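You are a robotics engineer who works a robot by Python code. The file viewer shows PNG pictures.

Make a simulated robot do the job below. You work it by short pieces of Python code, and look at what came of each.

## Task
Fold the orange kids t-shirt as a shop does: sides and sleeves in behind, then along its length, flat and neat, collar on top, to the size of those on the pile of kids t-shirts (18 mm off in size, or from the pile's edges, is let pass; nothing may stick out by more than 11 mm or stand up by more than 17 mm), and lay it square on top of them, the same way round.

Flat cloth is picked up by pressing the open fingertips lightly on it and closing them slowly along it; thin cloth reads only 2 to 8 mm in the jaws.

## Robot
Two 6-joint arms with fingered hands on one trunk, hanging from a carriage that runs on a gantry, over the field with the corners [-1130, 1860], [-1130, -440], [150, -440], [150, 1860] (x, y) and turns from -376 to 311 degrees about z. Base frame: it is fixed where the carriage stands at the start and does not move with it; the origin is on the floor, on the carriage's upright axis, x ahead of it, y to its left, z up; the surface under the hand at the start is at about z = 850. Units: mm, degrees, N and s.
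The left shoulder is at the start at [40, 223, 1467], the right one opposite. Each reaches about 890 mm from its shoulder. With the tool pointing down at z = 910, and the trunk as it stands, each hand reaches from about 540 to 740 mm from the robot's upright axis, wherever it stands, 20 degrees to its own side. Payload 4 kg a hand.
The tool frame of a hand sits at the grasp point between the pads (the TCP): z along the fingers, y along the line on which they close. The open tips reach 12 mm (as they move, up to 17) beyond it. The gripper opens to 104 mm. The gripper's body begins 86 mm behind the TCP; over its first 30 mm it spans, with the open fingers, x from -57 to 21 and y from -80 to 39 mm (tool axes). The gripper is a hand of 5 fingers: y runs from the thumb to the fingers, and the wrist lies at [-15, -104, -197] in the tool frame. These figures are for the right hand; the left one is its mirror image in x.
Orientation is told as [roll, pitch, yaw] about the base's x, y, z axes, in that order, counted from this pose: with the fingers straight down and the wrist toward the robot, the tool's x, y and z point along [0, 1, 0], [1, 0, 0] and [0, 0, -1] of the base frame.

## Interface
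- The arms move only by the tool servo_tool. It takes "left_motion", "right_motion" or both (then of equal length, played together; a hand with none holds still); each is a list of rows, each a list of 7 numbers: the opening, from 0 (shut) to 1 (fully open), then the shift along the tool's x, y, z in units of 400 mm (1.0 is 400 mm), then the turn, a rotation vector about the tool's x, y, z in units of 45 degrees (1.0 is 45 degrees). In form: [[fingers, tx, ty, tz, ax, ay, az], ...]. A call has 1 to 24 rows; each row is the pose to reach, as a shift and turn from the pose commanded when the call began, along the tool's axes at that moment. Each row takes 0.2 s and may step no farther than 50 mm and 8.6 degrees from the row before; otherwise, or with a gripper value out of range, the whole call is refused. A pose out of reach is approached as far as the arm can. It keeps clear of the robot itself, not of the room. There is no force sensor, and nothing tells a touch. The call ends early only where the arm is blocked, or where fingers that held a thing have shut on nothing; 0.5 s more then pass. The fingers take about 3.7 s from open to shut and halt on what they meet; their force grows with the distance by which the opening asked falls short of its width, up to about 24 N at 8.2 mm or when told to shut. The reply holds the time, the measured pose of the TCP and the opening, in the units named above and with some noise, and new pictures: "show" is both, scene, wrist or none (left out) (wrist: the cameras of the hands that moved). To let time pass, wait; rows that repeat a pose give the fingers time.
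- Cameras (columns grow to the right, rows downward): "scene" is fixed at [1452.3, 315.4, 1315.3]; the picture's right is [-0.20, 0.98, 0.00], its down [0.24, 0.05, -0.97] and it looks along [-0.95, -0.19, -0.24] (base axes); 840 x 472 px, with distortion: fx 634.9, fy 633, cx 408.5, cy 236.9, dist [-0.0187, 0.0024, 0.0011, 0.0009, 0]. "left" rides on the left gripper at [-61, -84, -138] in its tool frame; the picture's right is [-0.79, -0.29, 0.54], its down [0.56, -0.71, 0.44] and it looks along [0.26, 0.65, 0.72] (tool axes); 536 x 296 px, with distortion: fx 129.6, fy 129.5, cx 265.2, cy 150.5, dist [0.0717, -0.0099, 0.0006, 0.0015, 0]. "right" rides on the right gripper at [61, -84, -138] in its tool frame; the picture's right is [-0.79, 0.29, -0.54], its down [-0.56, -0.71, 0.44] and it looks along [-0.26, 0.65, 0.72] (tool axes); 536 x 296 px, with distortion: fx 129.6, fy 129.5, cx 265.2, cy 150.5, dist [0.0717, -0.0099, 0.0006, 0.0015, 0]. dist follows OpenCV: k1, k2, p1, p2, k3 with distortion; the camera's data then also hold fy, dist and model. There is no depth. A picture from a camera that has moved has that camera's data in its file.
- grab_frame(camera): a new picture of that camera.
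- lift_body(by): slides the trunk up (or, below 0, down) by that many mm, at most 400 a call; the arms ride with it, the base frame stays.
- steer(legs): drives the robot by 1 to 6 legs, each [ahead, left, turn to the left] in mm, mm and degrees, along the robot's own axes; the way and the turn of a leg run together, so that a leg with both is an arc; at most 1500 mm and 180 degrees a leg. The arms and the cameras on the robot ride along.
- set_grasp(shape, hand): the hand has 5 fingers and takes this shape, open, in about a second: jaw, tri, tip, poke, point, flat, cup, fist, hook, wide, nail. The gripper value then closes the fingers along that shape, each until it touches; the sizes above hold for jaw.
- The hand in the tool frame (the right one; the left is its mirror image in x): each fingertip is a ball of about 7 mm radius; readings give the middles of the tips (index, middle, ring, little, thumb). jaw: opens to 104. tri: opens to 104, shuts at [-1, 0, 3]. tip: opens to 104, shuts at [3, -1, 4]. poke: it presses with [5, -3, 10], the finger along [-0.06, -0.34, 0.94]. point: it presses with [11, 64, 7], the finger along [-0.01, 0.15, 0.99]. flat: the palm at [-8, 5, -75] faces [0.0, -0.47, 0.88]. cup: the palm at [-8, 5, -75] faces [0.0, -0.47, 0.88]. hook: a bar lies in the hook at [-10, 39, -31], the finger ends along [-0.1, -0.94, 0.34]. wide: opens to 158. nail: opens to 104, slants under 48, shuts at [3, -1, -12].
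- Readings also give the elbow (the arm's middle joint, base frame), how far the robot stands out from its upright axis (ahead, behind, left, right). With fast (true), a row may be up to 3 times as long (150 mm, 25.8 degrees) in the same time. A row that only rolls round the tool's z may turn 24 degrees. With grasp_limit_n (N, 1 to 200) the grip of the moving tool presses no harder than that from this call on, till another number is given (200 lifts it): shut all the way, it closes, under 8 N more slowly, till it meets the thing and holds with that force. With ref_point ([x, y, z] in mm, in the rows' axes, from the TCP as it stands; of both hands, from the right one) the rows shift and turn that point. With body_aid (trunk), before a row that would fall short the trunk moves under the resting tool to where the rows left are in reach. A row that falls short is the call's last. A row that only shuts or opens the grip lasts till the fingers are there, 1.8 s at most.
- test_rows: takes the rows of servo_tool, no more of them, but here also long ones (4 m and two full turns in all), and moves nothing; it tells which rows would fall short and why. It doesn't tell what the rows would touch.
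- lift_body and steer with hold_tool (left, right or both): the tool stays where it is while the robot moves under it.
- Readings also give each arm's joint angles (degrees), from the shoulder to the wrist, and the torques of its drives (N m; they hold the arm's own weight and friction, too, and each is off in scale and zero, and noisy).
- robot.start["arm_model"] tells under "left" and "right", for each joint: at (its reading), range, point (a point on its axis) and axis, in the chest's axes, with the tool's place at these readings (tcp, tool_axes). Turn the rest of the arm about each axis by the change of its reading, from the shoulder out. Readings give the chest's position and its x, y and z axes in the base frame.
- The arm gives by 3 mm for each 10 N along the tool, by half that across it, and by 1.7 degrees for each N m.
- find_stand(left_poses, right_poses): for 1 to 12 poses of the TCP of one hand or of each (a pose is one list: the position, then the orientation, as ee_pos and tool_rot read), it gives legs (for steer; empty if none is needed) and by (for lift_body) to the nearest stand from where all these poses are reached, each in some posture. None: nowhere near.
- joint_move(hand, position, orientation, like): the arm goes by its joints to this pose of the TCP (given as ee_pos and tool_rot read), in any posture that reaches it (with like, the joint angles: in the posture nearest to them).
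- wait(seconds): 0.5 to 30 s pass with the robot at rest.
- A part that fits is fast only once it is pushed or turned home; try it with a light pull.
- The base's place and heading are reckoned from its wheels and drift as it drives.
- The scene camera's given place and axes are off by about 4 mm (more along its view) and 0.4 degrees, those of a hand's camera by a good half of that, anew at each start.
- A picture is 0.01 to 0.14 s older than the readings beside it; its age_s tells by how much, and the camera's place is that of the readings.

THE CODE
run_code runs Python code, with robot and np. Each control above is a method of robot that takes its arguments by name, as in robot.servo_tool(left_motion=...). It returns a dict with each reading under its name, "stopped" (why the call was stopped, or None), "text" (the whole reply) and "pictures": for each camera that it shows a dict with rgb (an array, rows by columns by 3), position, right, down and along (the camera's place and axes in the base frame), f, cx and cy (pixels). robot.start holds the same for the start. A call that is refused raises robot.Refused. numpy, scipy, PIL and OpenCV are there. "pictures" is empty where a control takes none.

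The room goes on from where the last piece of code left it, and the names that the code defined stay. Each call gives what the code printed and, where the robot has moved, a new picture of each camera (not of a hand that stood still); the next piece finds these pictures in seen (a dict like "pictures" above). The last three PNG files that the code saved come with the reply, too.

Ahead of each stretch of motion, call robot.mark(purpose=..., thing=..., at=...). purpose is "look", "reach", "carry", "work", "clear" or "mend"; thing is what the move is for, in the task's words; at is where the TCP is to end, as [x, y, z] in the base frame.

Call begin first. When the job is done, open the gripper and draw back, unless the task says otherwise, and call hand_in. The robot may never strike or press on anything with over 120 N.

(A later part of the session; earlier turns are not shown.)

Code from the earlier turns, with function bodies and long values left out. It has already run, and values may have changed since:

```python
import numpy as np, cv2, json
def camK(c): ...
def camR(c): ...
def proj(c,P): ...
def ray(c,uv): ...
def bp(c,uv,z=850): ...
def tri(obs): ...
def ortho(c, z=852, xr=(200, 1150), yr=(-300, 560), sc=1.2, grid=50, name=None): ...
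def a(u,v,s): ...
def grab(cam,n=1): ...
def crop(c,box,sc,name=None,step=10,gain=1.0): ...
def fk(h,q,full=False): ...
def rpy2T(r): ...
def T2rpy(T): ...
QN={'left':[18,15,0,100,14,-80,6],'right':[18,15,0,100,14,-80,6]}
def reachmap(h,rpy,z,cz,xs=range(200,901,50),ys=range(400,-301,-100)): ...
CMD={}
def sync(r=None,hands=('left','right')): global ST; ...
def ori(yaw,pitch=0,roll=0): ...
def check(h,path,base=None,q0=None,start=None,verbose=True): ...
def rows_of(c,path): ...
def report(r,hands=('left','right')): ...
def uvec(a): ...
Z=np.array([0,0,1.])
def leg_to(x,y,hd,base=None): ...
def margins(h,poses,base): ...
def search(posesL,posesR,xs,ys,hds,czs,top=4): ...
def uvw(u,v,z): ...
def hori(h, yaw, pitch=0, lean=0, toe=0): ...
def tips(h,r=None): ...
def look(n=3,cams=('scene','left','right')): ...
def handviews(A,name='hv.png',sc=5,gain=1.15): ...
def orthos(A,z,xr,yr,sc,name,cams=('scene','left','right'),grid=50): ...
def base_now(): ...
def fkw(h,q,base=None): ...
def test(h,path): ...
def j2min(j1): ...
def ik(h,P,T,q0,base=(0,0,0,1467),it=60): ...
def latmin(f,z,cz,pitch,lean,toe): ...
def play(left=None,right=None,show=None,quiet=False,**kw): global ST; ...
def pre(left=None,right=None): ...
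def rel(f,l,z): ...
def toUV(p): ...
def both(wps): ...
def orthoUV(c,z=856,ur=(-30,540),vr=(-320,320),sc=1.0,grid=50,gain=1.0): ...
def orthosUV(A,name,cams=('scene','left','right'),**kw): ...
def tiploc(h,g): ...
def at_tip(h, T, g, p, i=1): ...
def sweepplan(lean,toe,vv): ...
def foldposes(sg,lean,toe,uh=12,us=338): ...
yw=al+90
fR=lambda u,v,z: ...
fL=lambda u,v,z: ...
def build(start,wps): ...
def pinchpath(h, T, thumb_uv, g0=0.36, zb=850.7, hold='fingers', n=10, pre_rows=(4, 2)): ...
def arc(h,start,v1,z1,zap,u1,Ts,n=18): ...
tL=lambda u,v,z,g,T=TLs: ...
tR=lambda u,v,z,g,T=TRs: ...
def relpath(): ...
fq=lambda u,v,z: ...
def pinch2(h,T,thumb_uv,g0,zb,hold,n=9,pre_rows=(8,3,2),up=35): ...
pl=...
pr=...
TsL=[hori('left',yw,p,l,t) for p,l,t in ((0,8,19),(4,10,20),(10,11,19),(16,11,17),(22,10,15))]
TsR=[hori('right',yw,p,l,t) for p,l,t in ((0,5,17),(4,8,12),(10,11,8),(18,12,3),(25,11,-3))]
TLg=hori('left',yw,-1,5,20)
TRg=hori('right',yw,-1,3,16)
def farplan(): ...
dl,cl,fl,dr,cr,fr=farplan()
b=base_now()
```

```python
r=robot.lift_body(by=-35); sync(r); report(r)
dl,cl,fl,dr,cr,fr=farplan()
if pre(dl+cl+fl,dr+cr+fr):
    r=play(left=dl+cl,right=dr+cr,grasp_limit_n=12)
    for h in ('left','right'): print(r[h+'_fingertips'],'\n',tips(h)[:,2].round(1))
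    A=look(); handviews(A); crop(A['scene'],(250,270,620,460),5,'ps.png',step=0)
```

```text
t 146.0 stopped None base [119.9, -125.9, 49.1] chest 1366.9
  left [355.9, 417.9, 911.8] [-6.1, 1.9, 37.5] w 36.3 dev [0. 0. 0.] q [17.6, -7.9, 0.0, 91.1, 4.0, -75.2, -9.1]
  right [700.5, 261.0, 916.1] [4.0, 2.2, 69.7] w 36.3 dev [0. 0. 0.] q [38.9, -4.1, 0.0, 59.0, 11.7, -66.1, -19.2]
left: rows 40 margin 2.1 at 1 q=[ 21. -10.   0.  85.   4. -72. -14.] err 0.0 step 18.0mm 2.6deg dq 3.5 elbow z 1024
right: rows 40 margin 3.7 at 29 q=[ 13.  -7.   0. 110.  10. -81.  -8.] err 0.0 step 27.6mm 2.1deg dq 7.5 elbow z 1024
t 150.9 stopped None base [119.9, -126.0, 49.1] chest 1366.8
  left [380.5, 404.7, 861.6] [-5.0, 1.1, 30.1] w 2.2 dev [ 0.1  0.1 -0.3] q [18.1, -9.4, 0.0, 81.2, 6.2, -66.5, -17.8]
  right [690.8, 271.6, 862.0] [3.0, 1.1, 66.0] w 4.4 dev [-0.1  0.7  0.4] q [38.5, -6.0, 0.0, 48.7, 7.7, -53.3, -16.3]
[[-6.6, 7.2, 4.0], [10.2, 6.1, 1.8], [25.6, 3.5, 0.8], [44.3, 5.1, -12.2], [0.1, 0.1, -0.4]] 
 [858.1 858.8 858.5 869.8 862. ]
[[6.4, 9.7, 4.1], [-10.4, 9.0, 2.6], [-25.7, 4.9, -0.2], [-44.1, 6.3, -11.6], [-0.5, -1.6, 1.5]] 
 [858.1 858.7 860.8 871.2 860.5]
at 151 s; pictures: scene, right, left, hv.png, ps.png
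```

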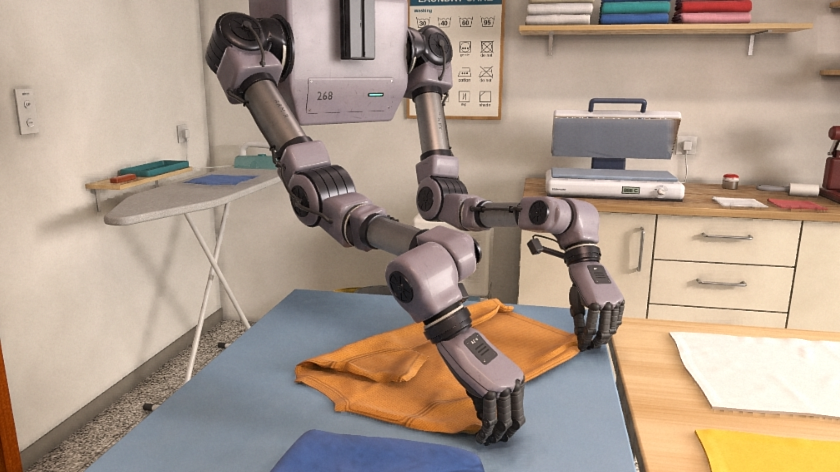

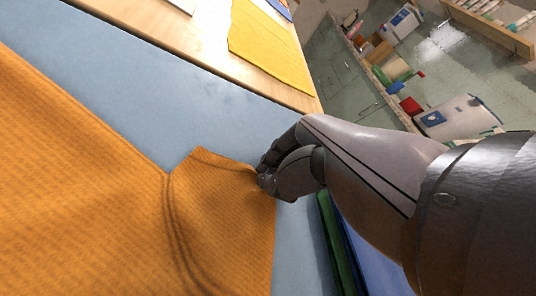

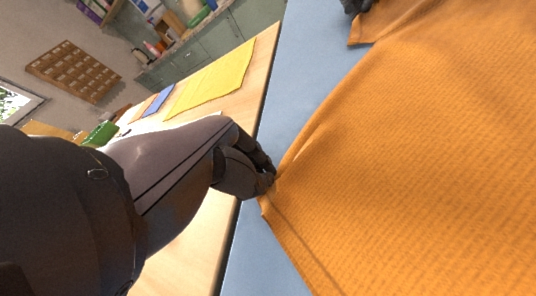

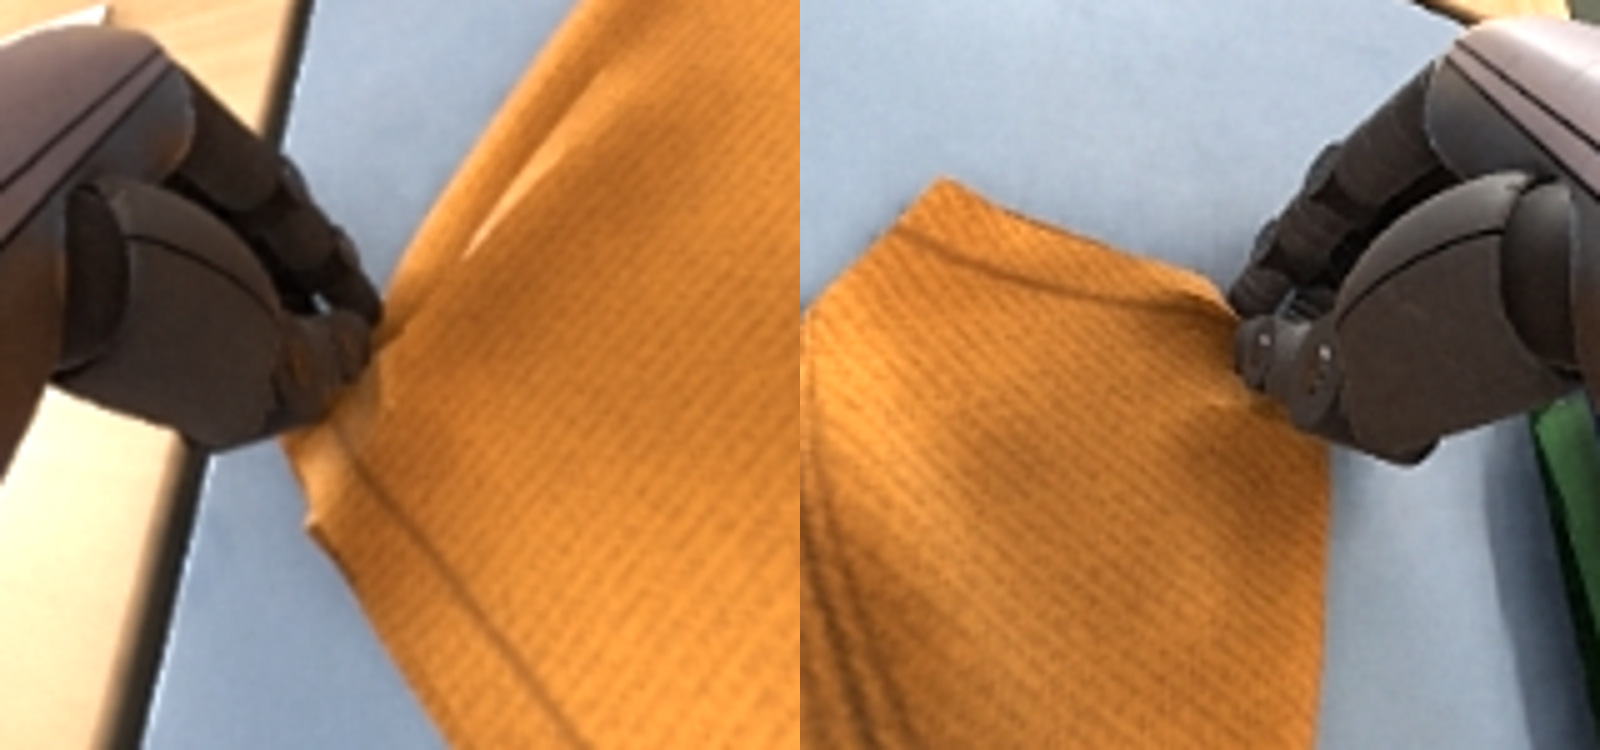

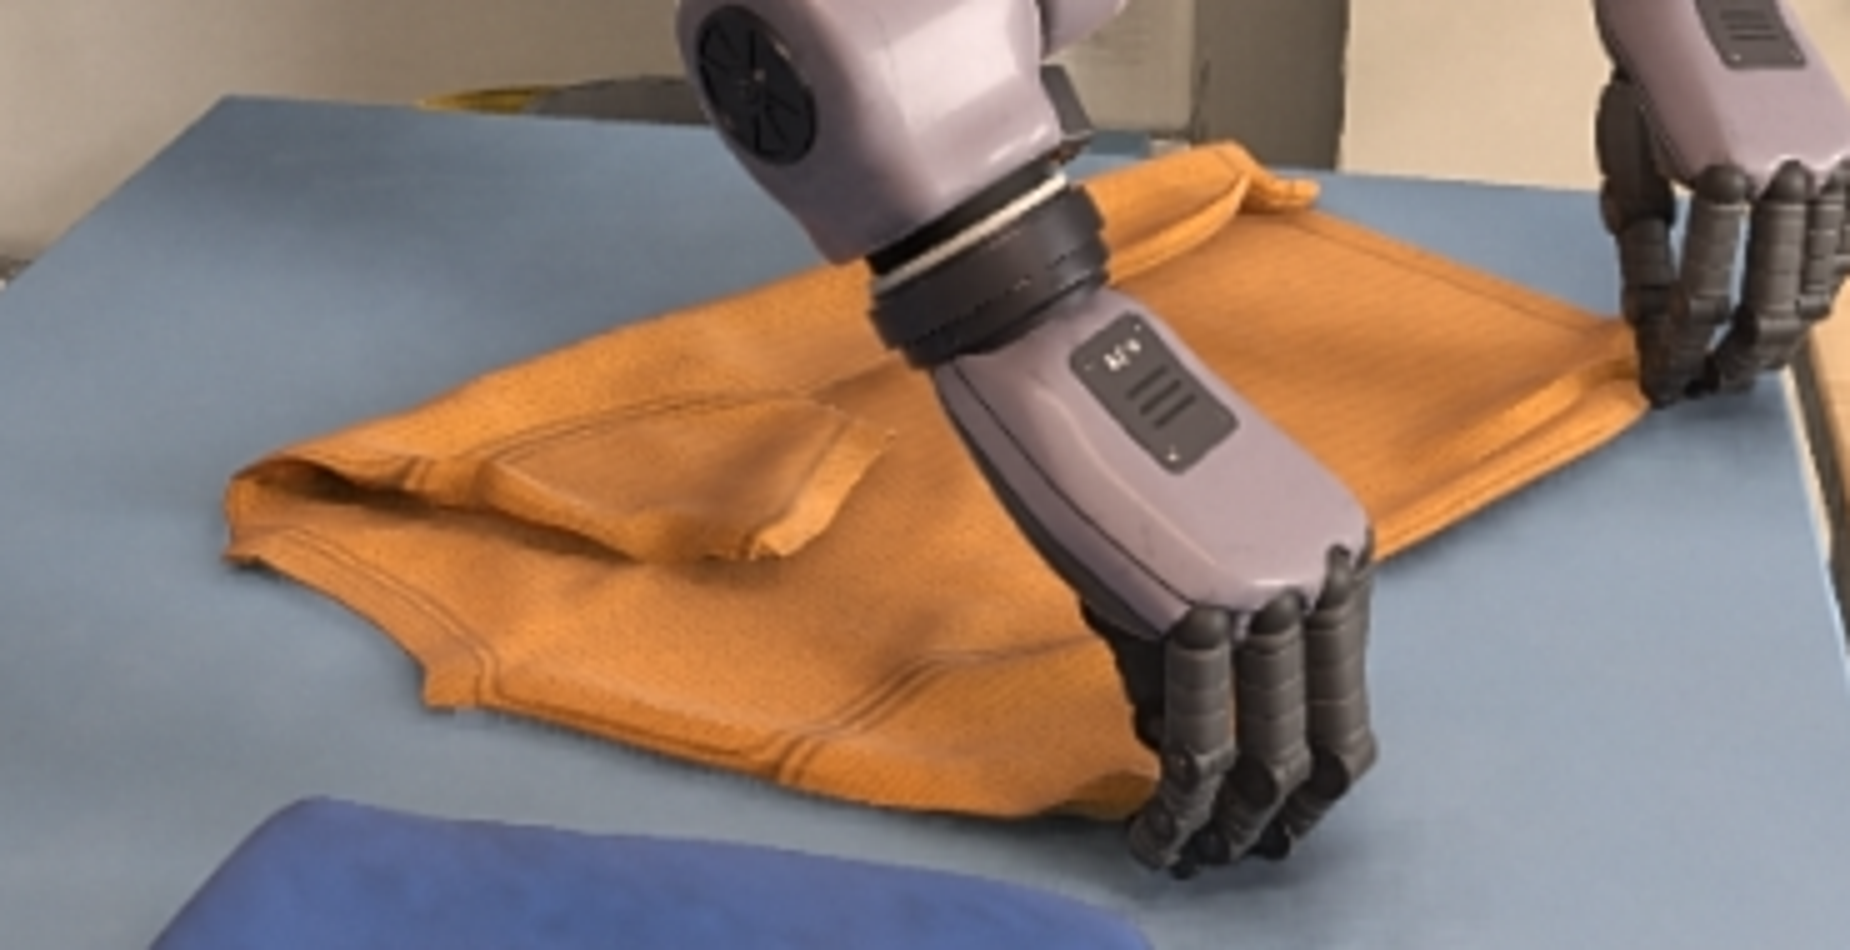

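```python
robot.mark(purpose='work',thing='orange kids t-shirt: fold the far side and sleeve in',at=list(map(float,fr[-1][0])))
r=play(left=fl[:5],right=fr[:5])
for h in ('left','right'): print(r[h+'_fingertips'])
A=look(); handviews(A); crop(A['scene'],(250,270,620,460),5,'ps.png',step=0)
```

```text
t 152.4 stopped None base [119.9, -125.9, 49.1] chest 1366.8
  left [367.9, 390.4, 892.3] [-8.5, -0.8, 29.7] w 0.0 dev [-0.3  0.2 -0.4] q [14.9, -8.4, 0.0, 91.4, 11.0, -72.8, -17.0]
  right [661.8, 236.5, 939.8] [5.5, -1.0, 63.5] w 3.0 dev [-0.5  0.4 -0.5] q [27.7, -7.1, 0.0, 80.4, 6.5, -72.1, -11.3]
[[-6.6, 7.2, 4.0], [10.2, 4.7, 3.2], [26.1, 0.0, 1.0], [44.0, 2.7, -12.3], [0.1, 0.1, -0.4]]
[[5.9, 9.5, 4.5], [-9.8, 8.3, 3.1], [-25.8, 4.3, -1.2], [-44.0, 4.2, -11.9], [0.1, -2.7, 0.8]]
at 153 s; pictures: scene, right, left, hv.png, ps.png
```

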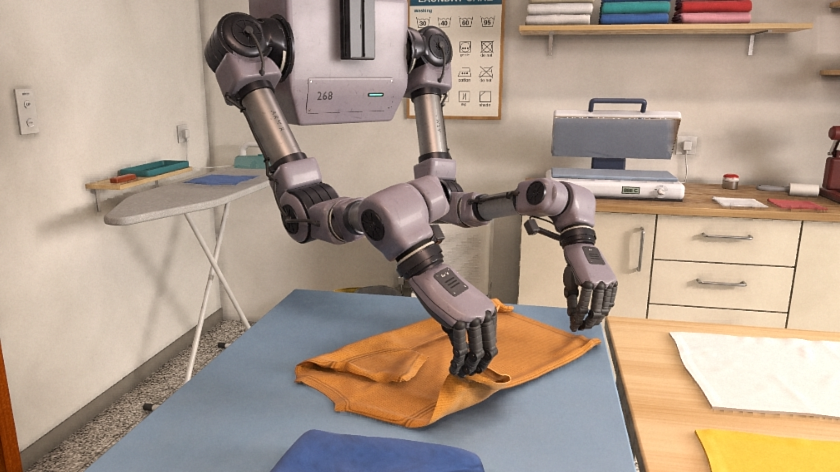

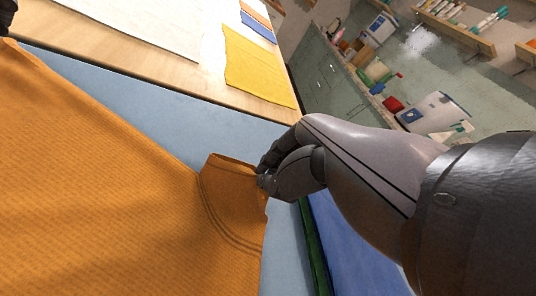

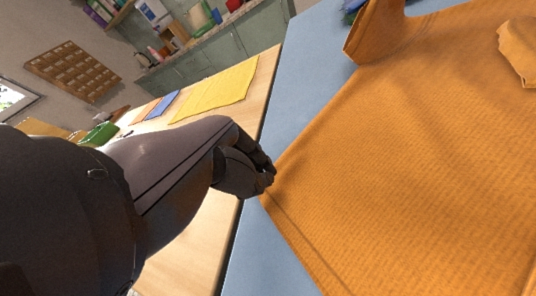

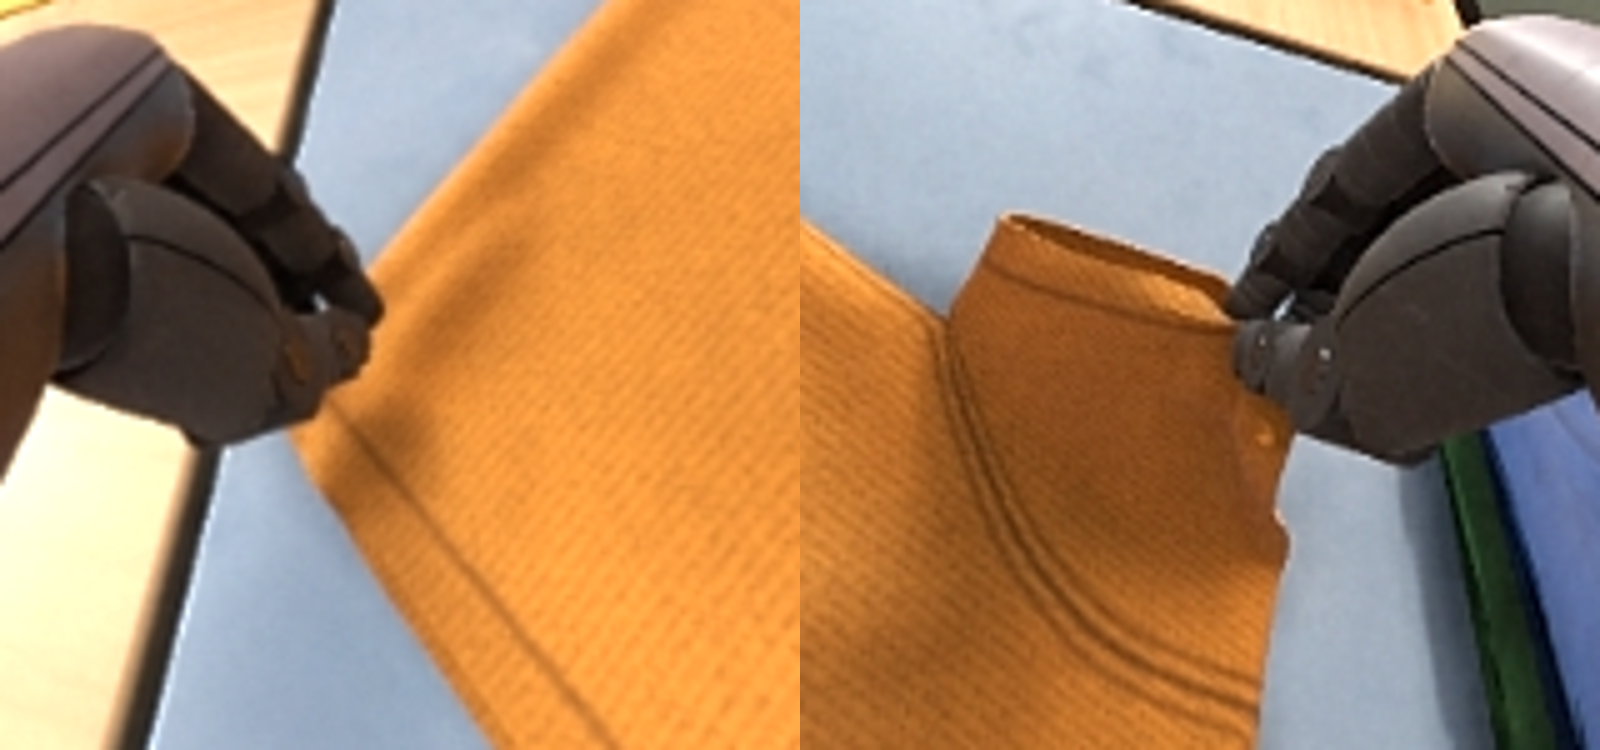

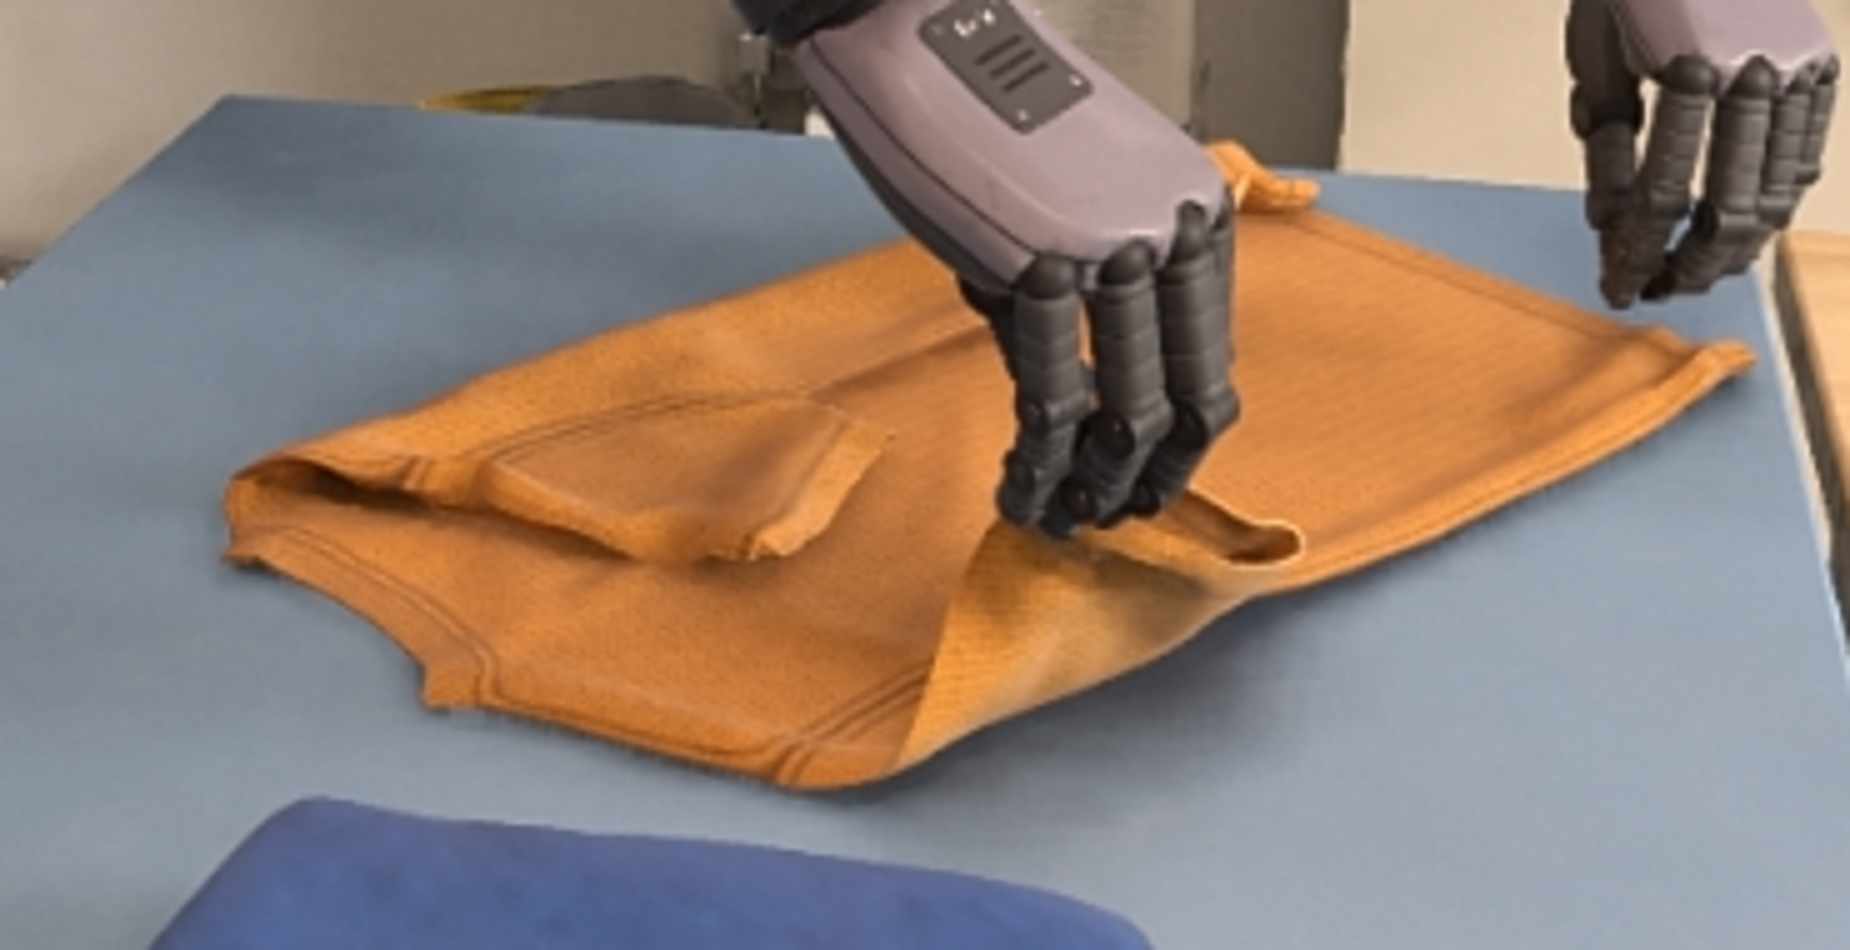

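```python
robot.mark(purpose='mend',thing='orange kids t-shirt, far hem corner',at=list(map(float,uvw(14,135,862))))
TLg=hori('left',yw,1,4,24)
P=at_tip('left',TLg,0.46,uvw(8,124,850.0),4); yd=TLg[:,1]*[1,1,0]
dl=build(CMD['left'],[(7,P+Z*24,TLg,0.40),(3,P+Z*6,TLg,0.46),(2,P,TLg,0.46)])
cl=[(P-yd*22*min(1,k/11),TLg,0.46*max(0,1-k/12)) for k in range(1,15)]
print((P+tiploc('left',0.46)@TLg.T)[:,2].round(1)-7, toUV(cl[-1][0]))
if pre(dl+cl,None):
    r=play(left=dl+cl,grasp_limit_n=12)
    print(r['left_fingertips'],'\n',tips('left')[:,2].round(1))
    A=look(); handviews(A); crop(A['scene'],(250,270,620,460),5,'ps.png',step=0)
```

```text
[850.7 850.  851.8 863.1 850.2] [ 11.637472   132.68219133 860.67991563]
left: rows 26 margin 1.9 at 6 q=[ 20. -10.   0.  83.   8. -69. -22.] err 0.0 step 7.3mm 0.9deg dq 1.6 elbow z 1047
t 159.2 stopped None base [119.9, -126.0, 49.1] chest 1366.8
  left [376.0, 397.3, 860.8] [-4.0, -0.9, 26.3] w 8.1 dev [0.8 0.1 0.1] q [16.0, -9.2, 0.0, 84.1, 8.9, -66.3, -22.8]
[[-5.3, 8.5, 3.1], [10.3, 9.5, 3.2], [25.5, 6.0, 0.7], [44.4, 6.3, -11.4], [-0.4, -2.4, -0.1]] 
 [858.2 857.  858.4 869.2 860.9]
at 160 s; pictures: scene, left, hv.png, ps.png
```

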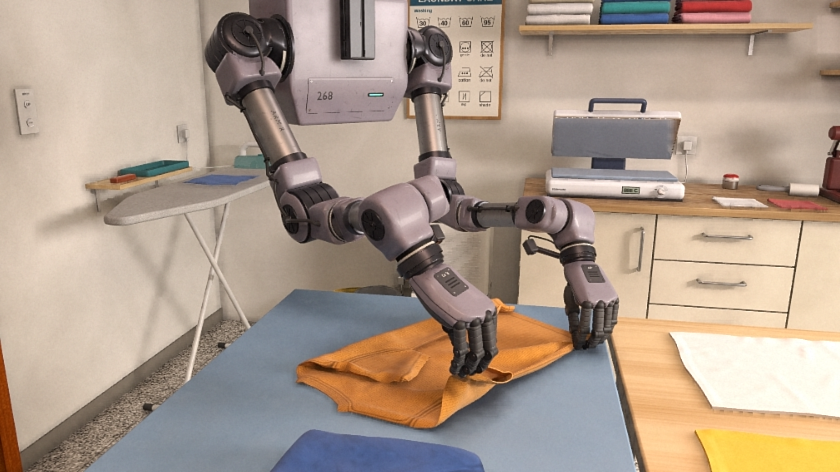

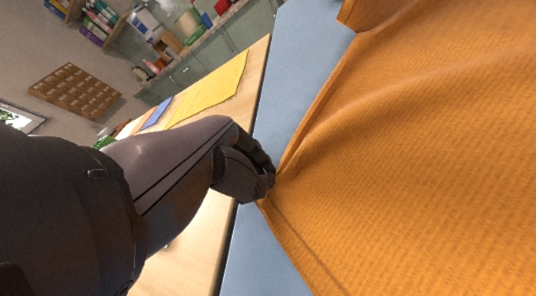

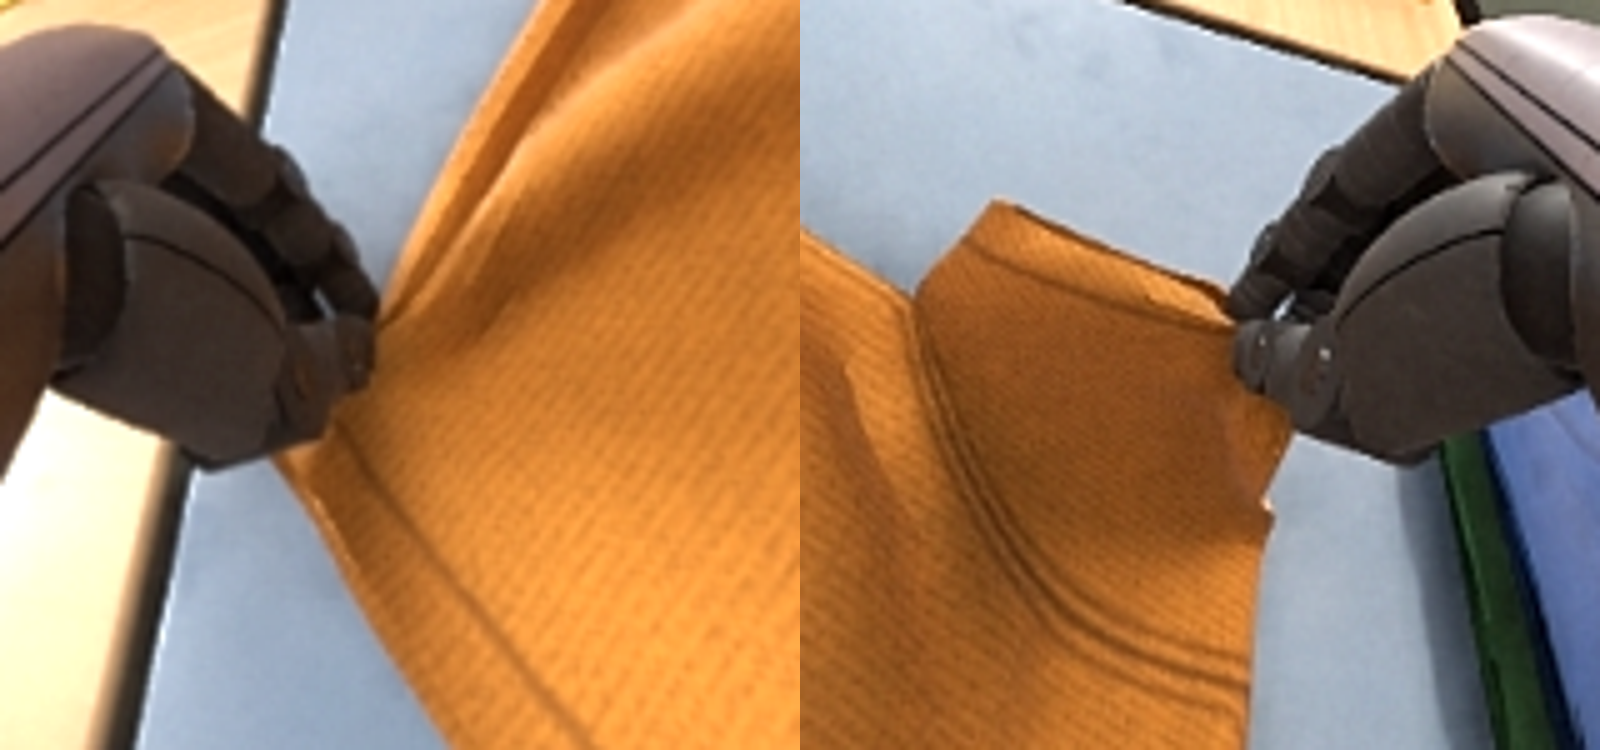

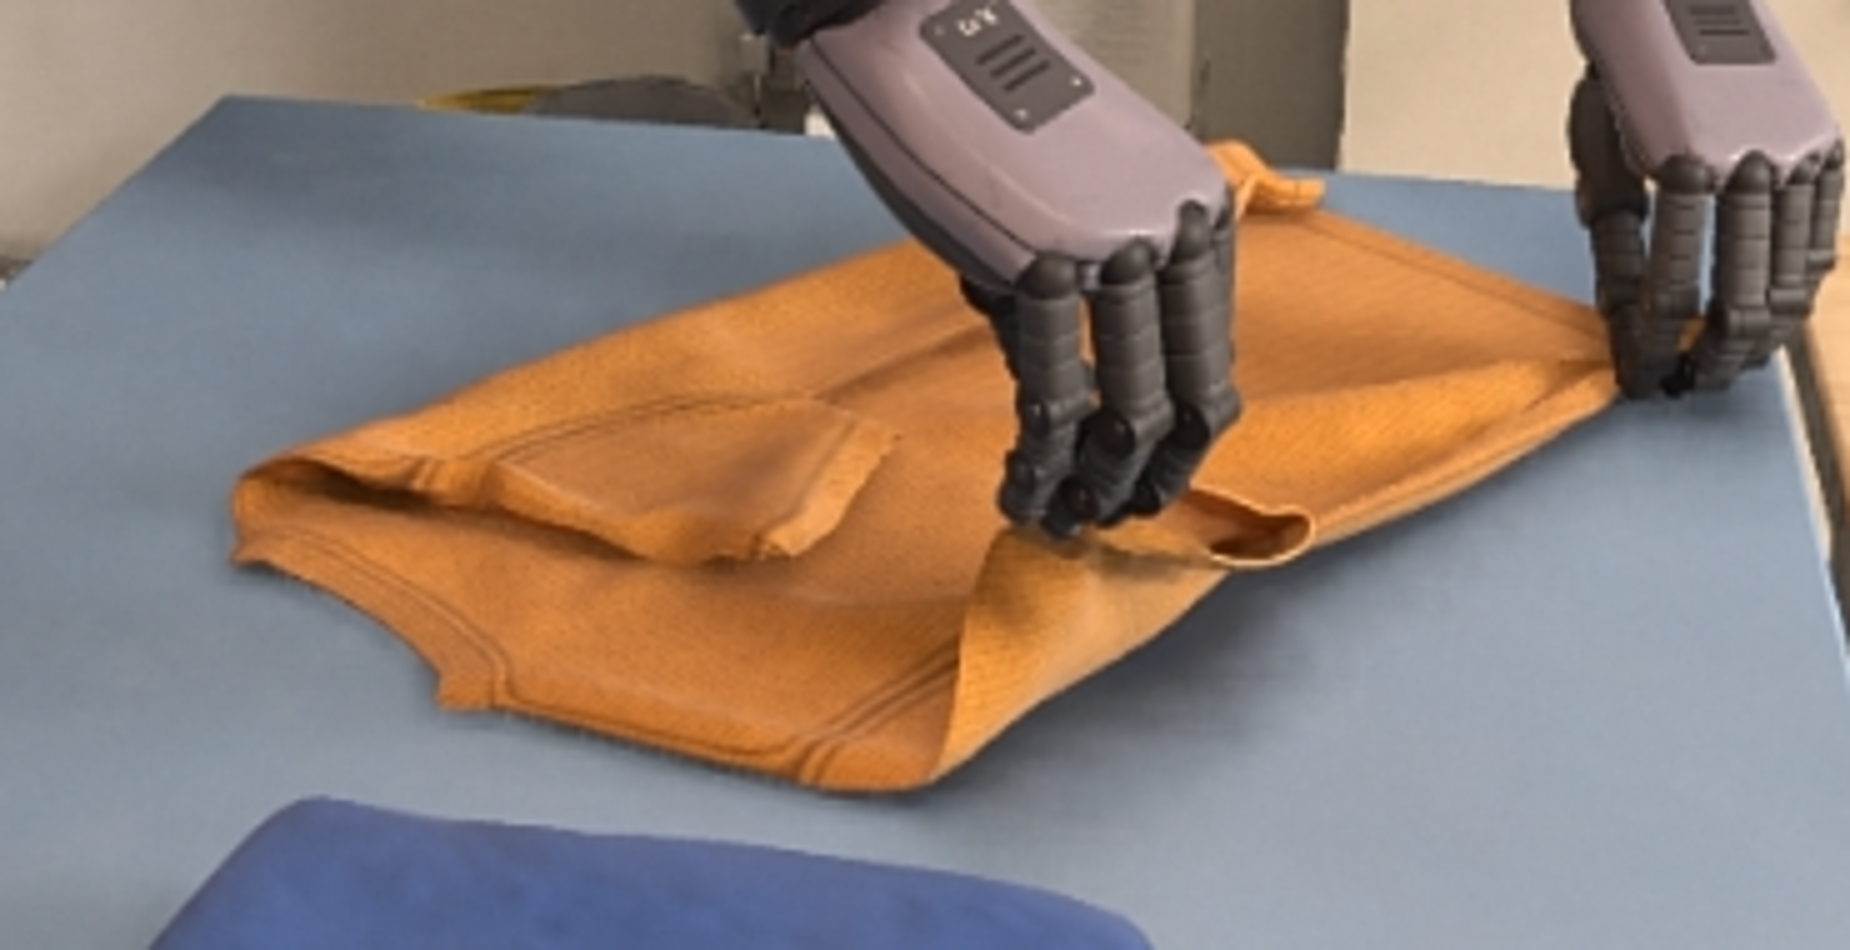

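```python
TsL=[hori('left',yw,p,l,t) for p,l,t in ((2,8,23),(5,11,22),(10,12,20),(16,12,19),(22,11,18))]
fl=arc('left',CMD['left'],27,880,42,10,TsL)
fr=build(CMD['right'],[(5,uvw(336,180,955),hori('right',yw,2,6,13),0),(4,uvw(337,120,985),hori('right',yw,6,9,11),0),(4,uvw(338,45,985),hori('right',yw,12,12,10),0),(4,uvw(338,-20,940),hori('right',yw,19,13,8),0),(3,uvw(338,-48,897),hori('right',yw,25,12,7),0)])
if pre(fl,fr):
    robot.mark(purpose='work',thing='orange kids t-shirt: fold the far side and sleeve in',at=list(map(float,fr[-1][0])))
    r=play(left=fl,right=fr)
    A=look(4); handviews(A); crop(A['scene'],(250,270,620,460),5,'ps.png',step=0); orthosUV(A,'o.png',z=860,ur=(-70,500),vr=(-200,200),sc=1.4,grid=25)
```

```text
left: rows 20 margin 2.4 at 0 q=[ 16.  -9.   0.  86.  10. -67. -23.] err 0.0 step 9.5mm 1.6deg dq 3.3 elbow z 1023
right: rows 20 margin 3.4 at 8 q=[ 15.  -8.   0. 106.   9. -81.  -8.] err 0.0 step 21.8mm 2.1deg dq 6.4 elbow z 1024
t 164.7 stopped None base [119.9, -125.9, 49.1] chest 1366.8
  left [306.2, 317.3, 879.7] [-11.2, -21.8, 32.4] w 3.0 dev [ 0.2  0.  -0.3] q [-11.8, -5.9, 0.0, 112.4, 27.9, -49.5, -27.3]
  right [508.6, 48.5, 896.8] [11.9, -24.9, 57.0] w 3.0 dev [-0.5 -0.5 -0.2] q [-27.0, -5.6, 0.0, 124.4, 25.7, -40.2, -22.7]
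at 165 s; pictures: scene, right, left, hv.png, ps.png, o.png
```

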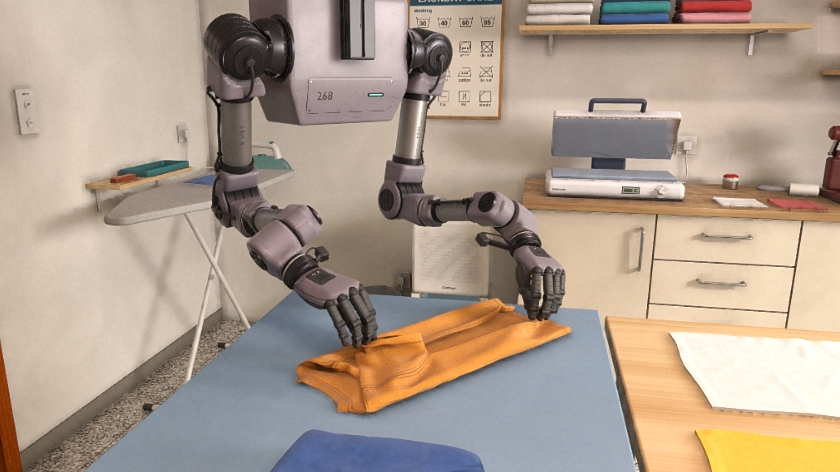

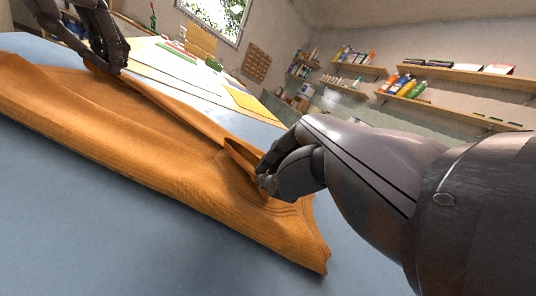

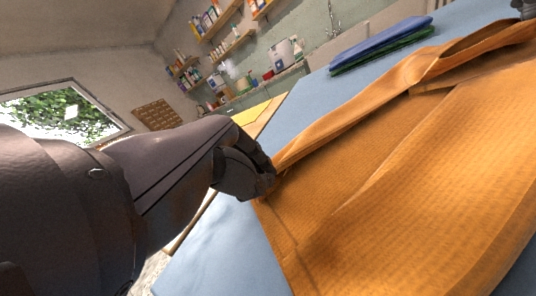

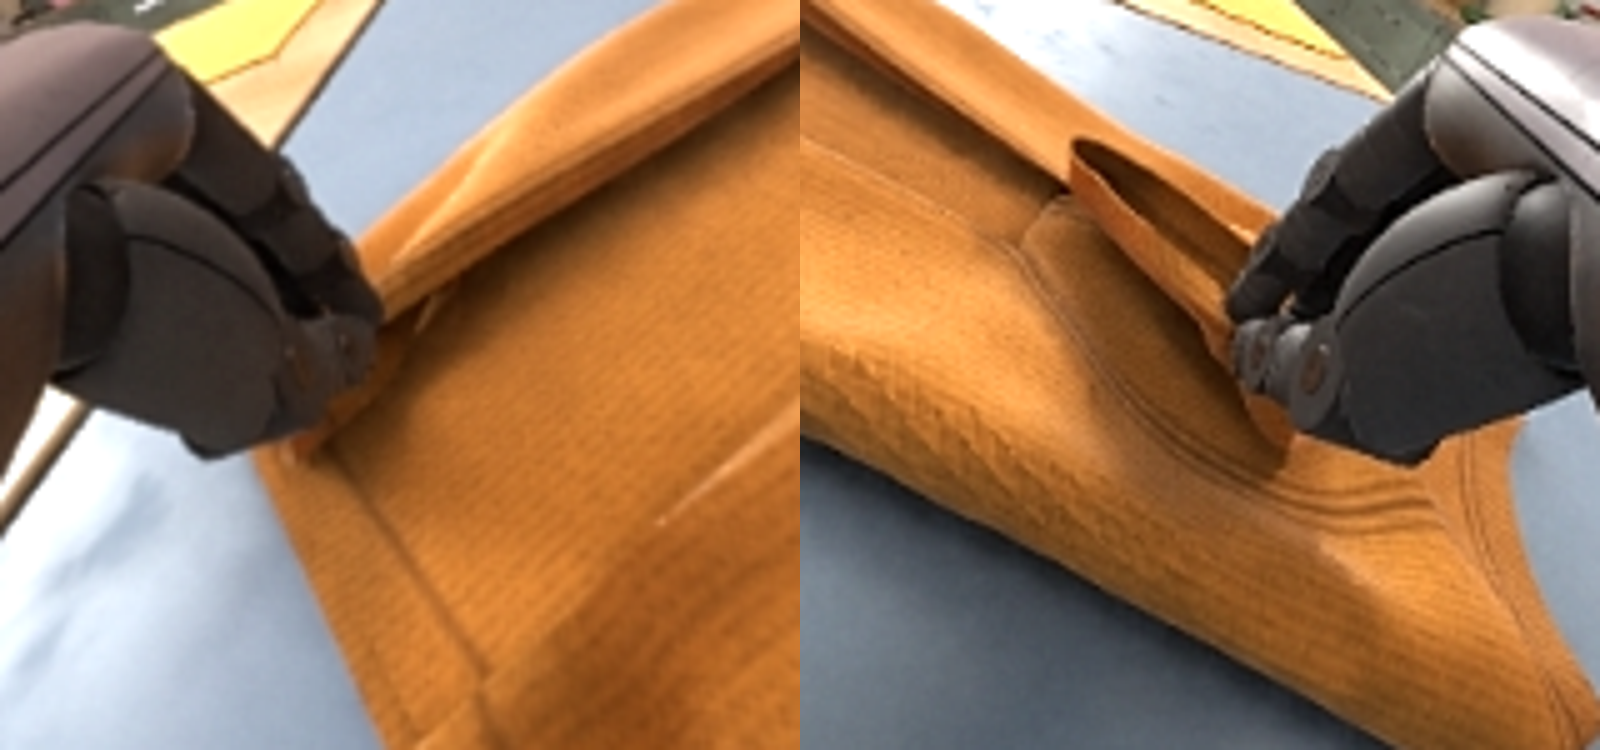

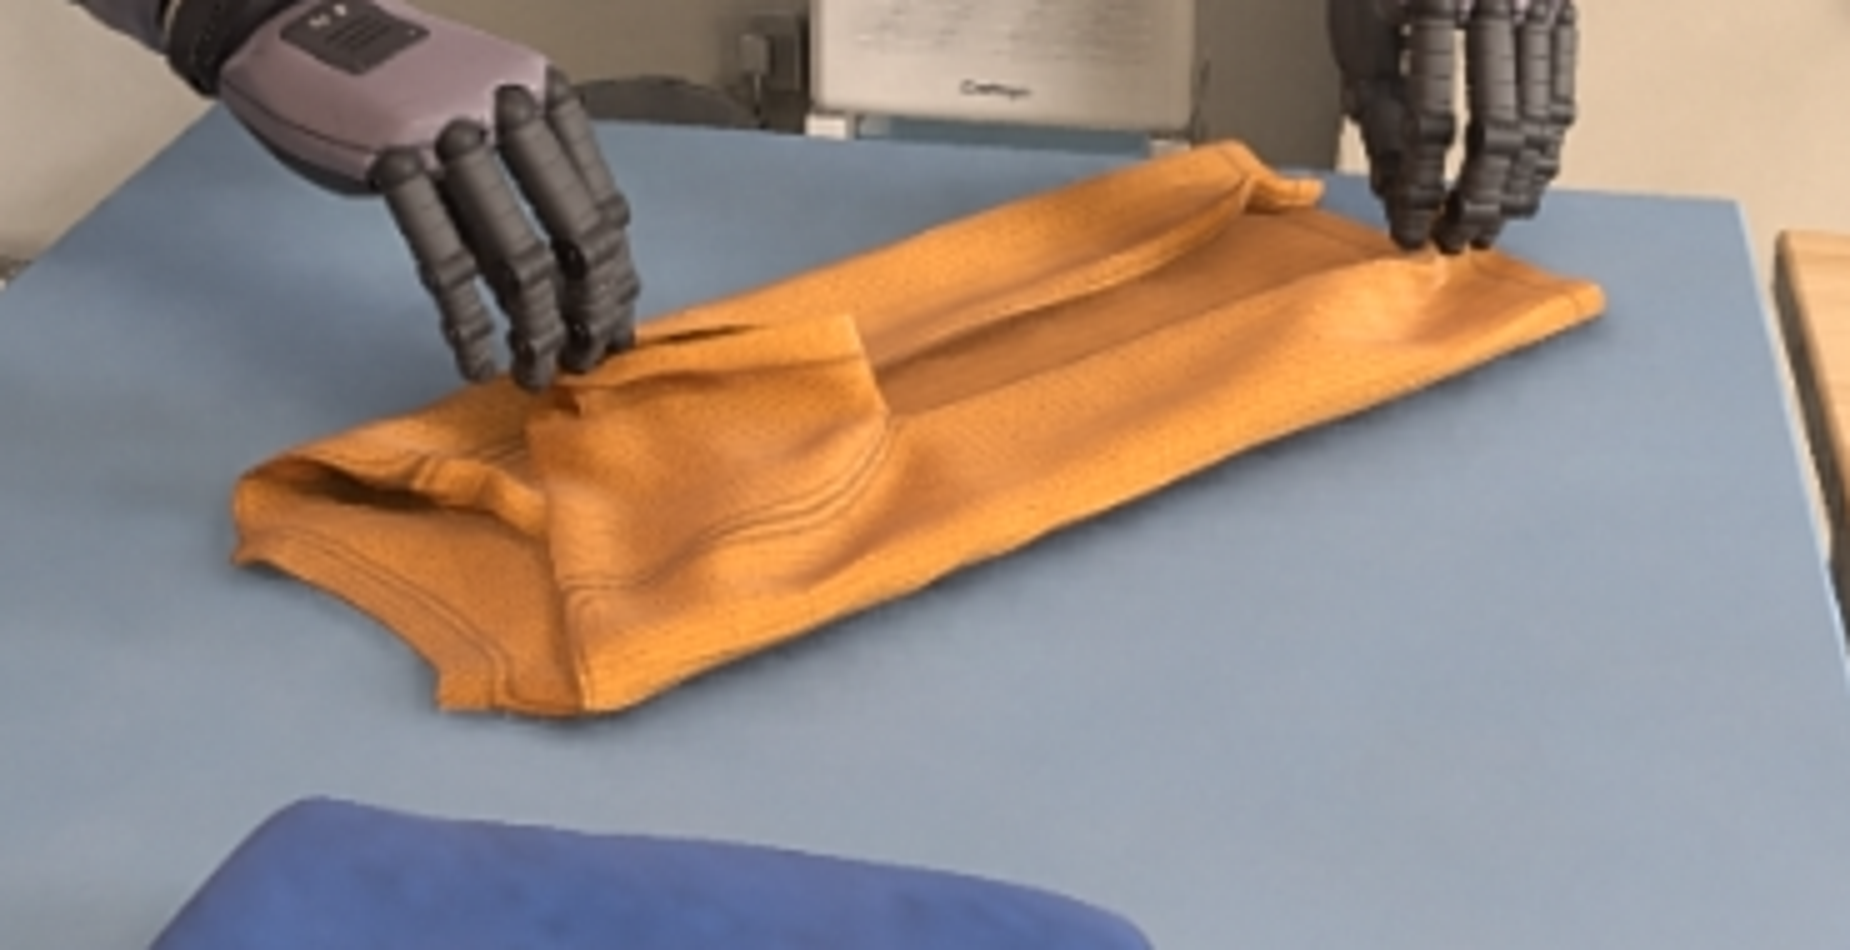

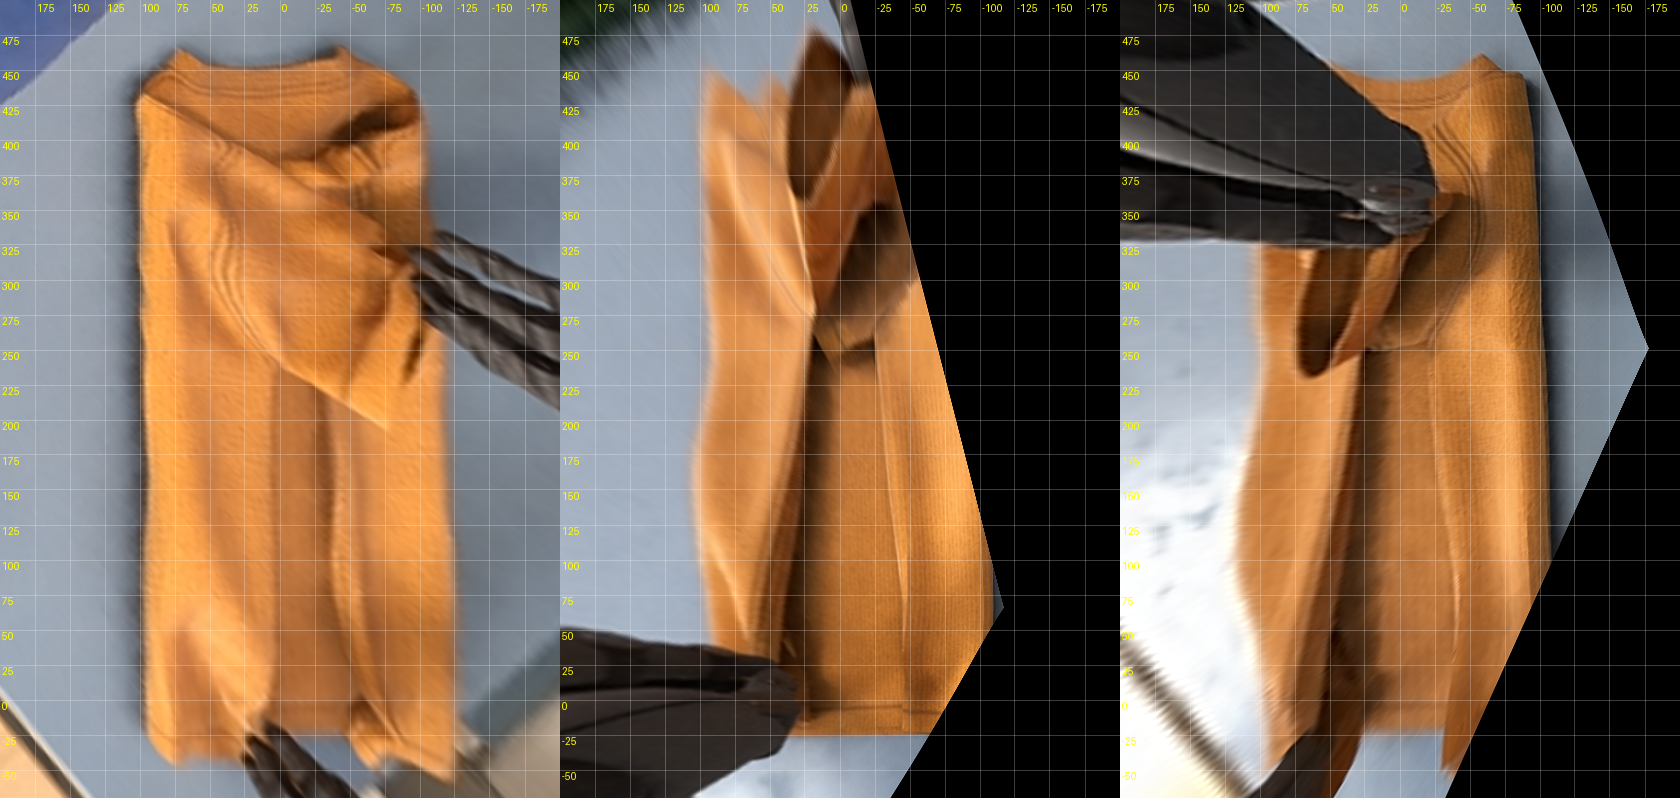

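```python
TLe=hori('left',yw,28,11,17); TRe=hori('right',yw,30,11,4)
pl=build(CMD['left'],[(4,uvw(9,12,874),TLe,0),(5,uvw(8,3,878),TLe,0.28),(2,uvw(6,-4,898),TLe,0.34),(6,uvw(-22,0,985),hori('left',yw,6,10,20),0.36)])
pr=build(CMD['right'],[(4,uvw(338,-55,885),TRe,0),(5,uvw(339,-64,890),TRe,0.28),(2,uvw(341,-70,912),TRe,0.34),(6,uvw(385,-20,1000),hori('right',yw,6,8,10),0.36)])
if pre(pl,pr):
    robot.mark(purpose='clear',thing='orange kids t-shirt, far flap',at=list(map(float,pr[-1][0])))
    r=play(left=pl,right=pr)
    A=look(5); crop(A['scene'],(250,270,620,460),5,'ps.png',step=0); orthosUV(A,'o.png',z=860,ur=(-70,500),vr=(-200,200),sc=1.4,grid=25)
```

```text
left: rows 17 margin 5.6 at 0 q=[-13.  -5.   0. 113.  30. -47. -29.] err 0.0 step 18.6mm 3.7deg dq 8.1 elbow z 1022
right: rows 17 margin 1.3 at 11 q=[-31.  -9.   0. 131.  22. -41. -22.] err 0.0 step 23.0mm 4.1deg dq 9.8 elbow z 1022
t 168.8 stopped None base [119.9, -126.0, 49.1] chest 1366.8
  left [264.2, 317.0, 984.1] [-10.0, -5.9, 30.1] w 36.3 dev [ 0.1 -0.1 -0.9] q [-2.7, -4.4, 0.0, 129.7, 17.4, -88.3, -12.3]
  right [562.4, 40.0, 1000.1] [8.1, -6.1, 60.0] w 37.0 dev [-0.7 -0.2  0.1] q [-6.3, 2.7, 0.0, 135.1, 15.7, -86.5, -2.1]
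at 169 s; pictures: scene, right, left, ps.png, o.png
```

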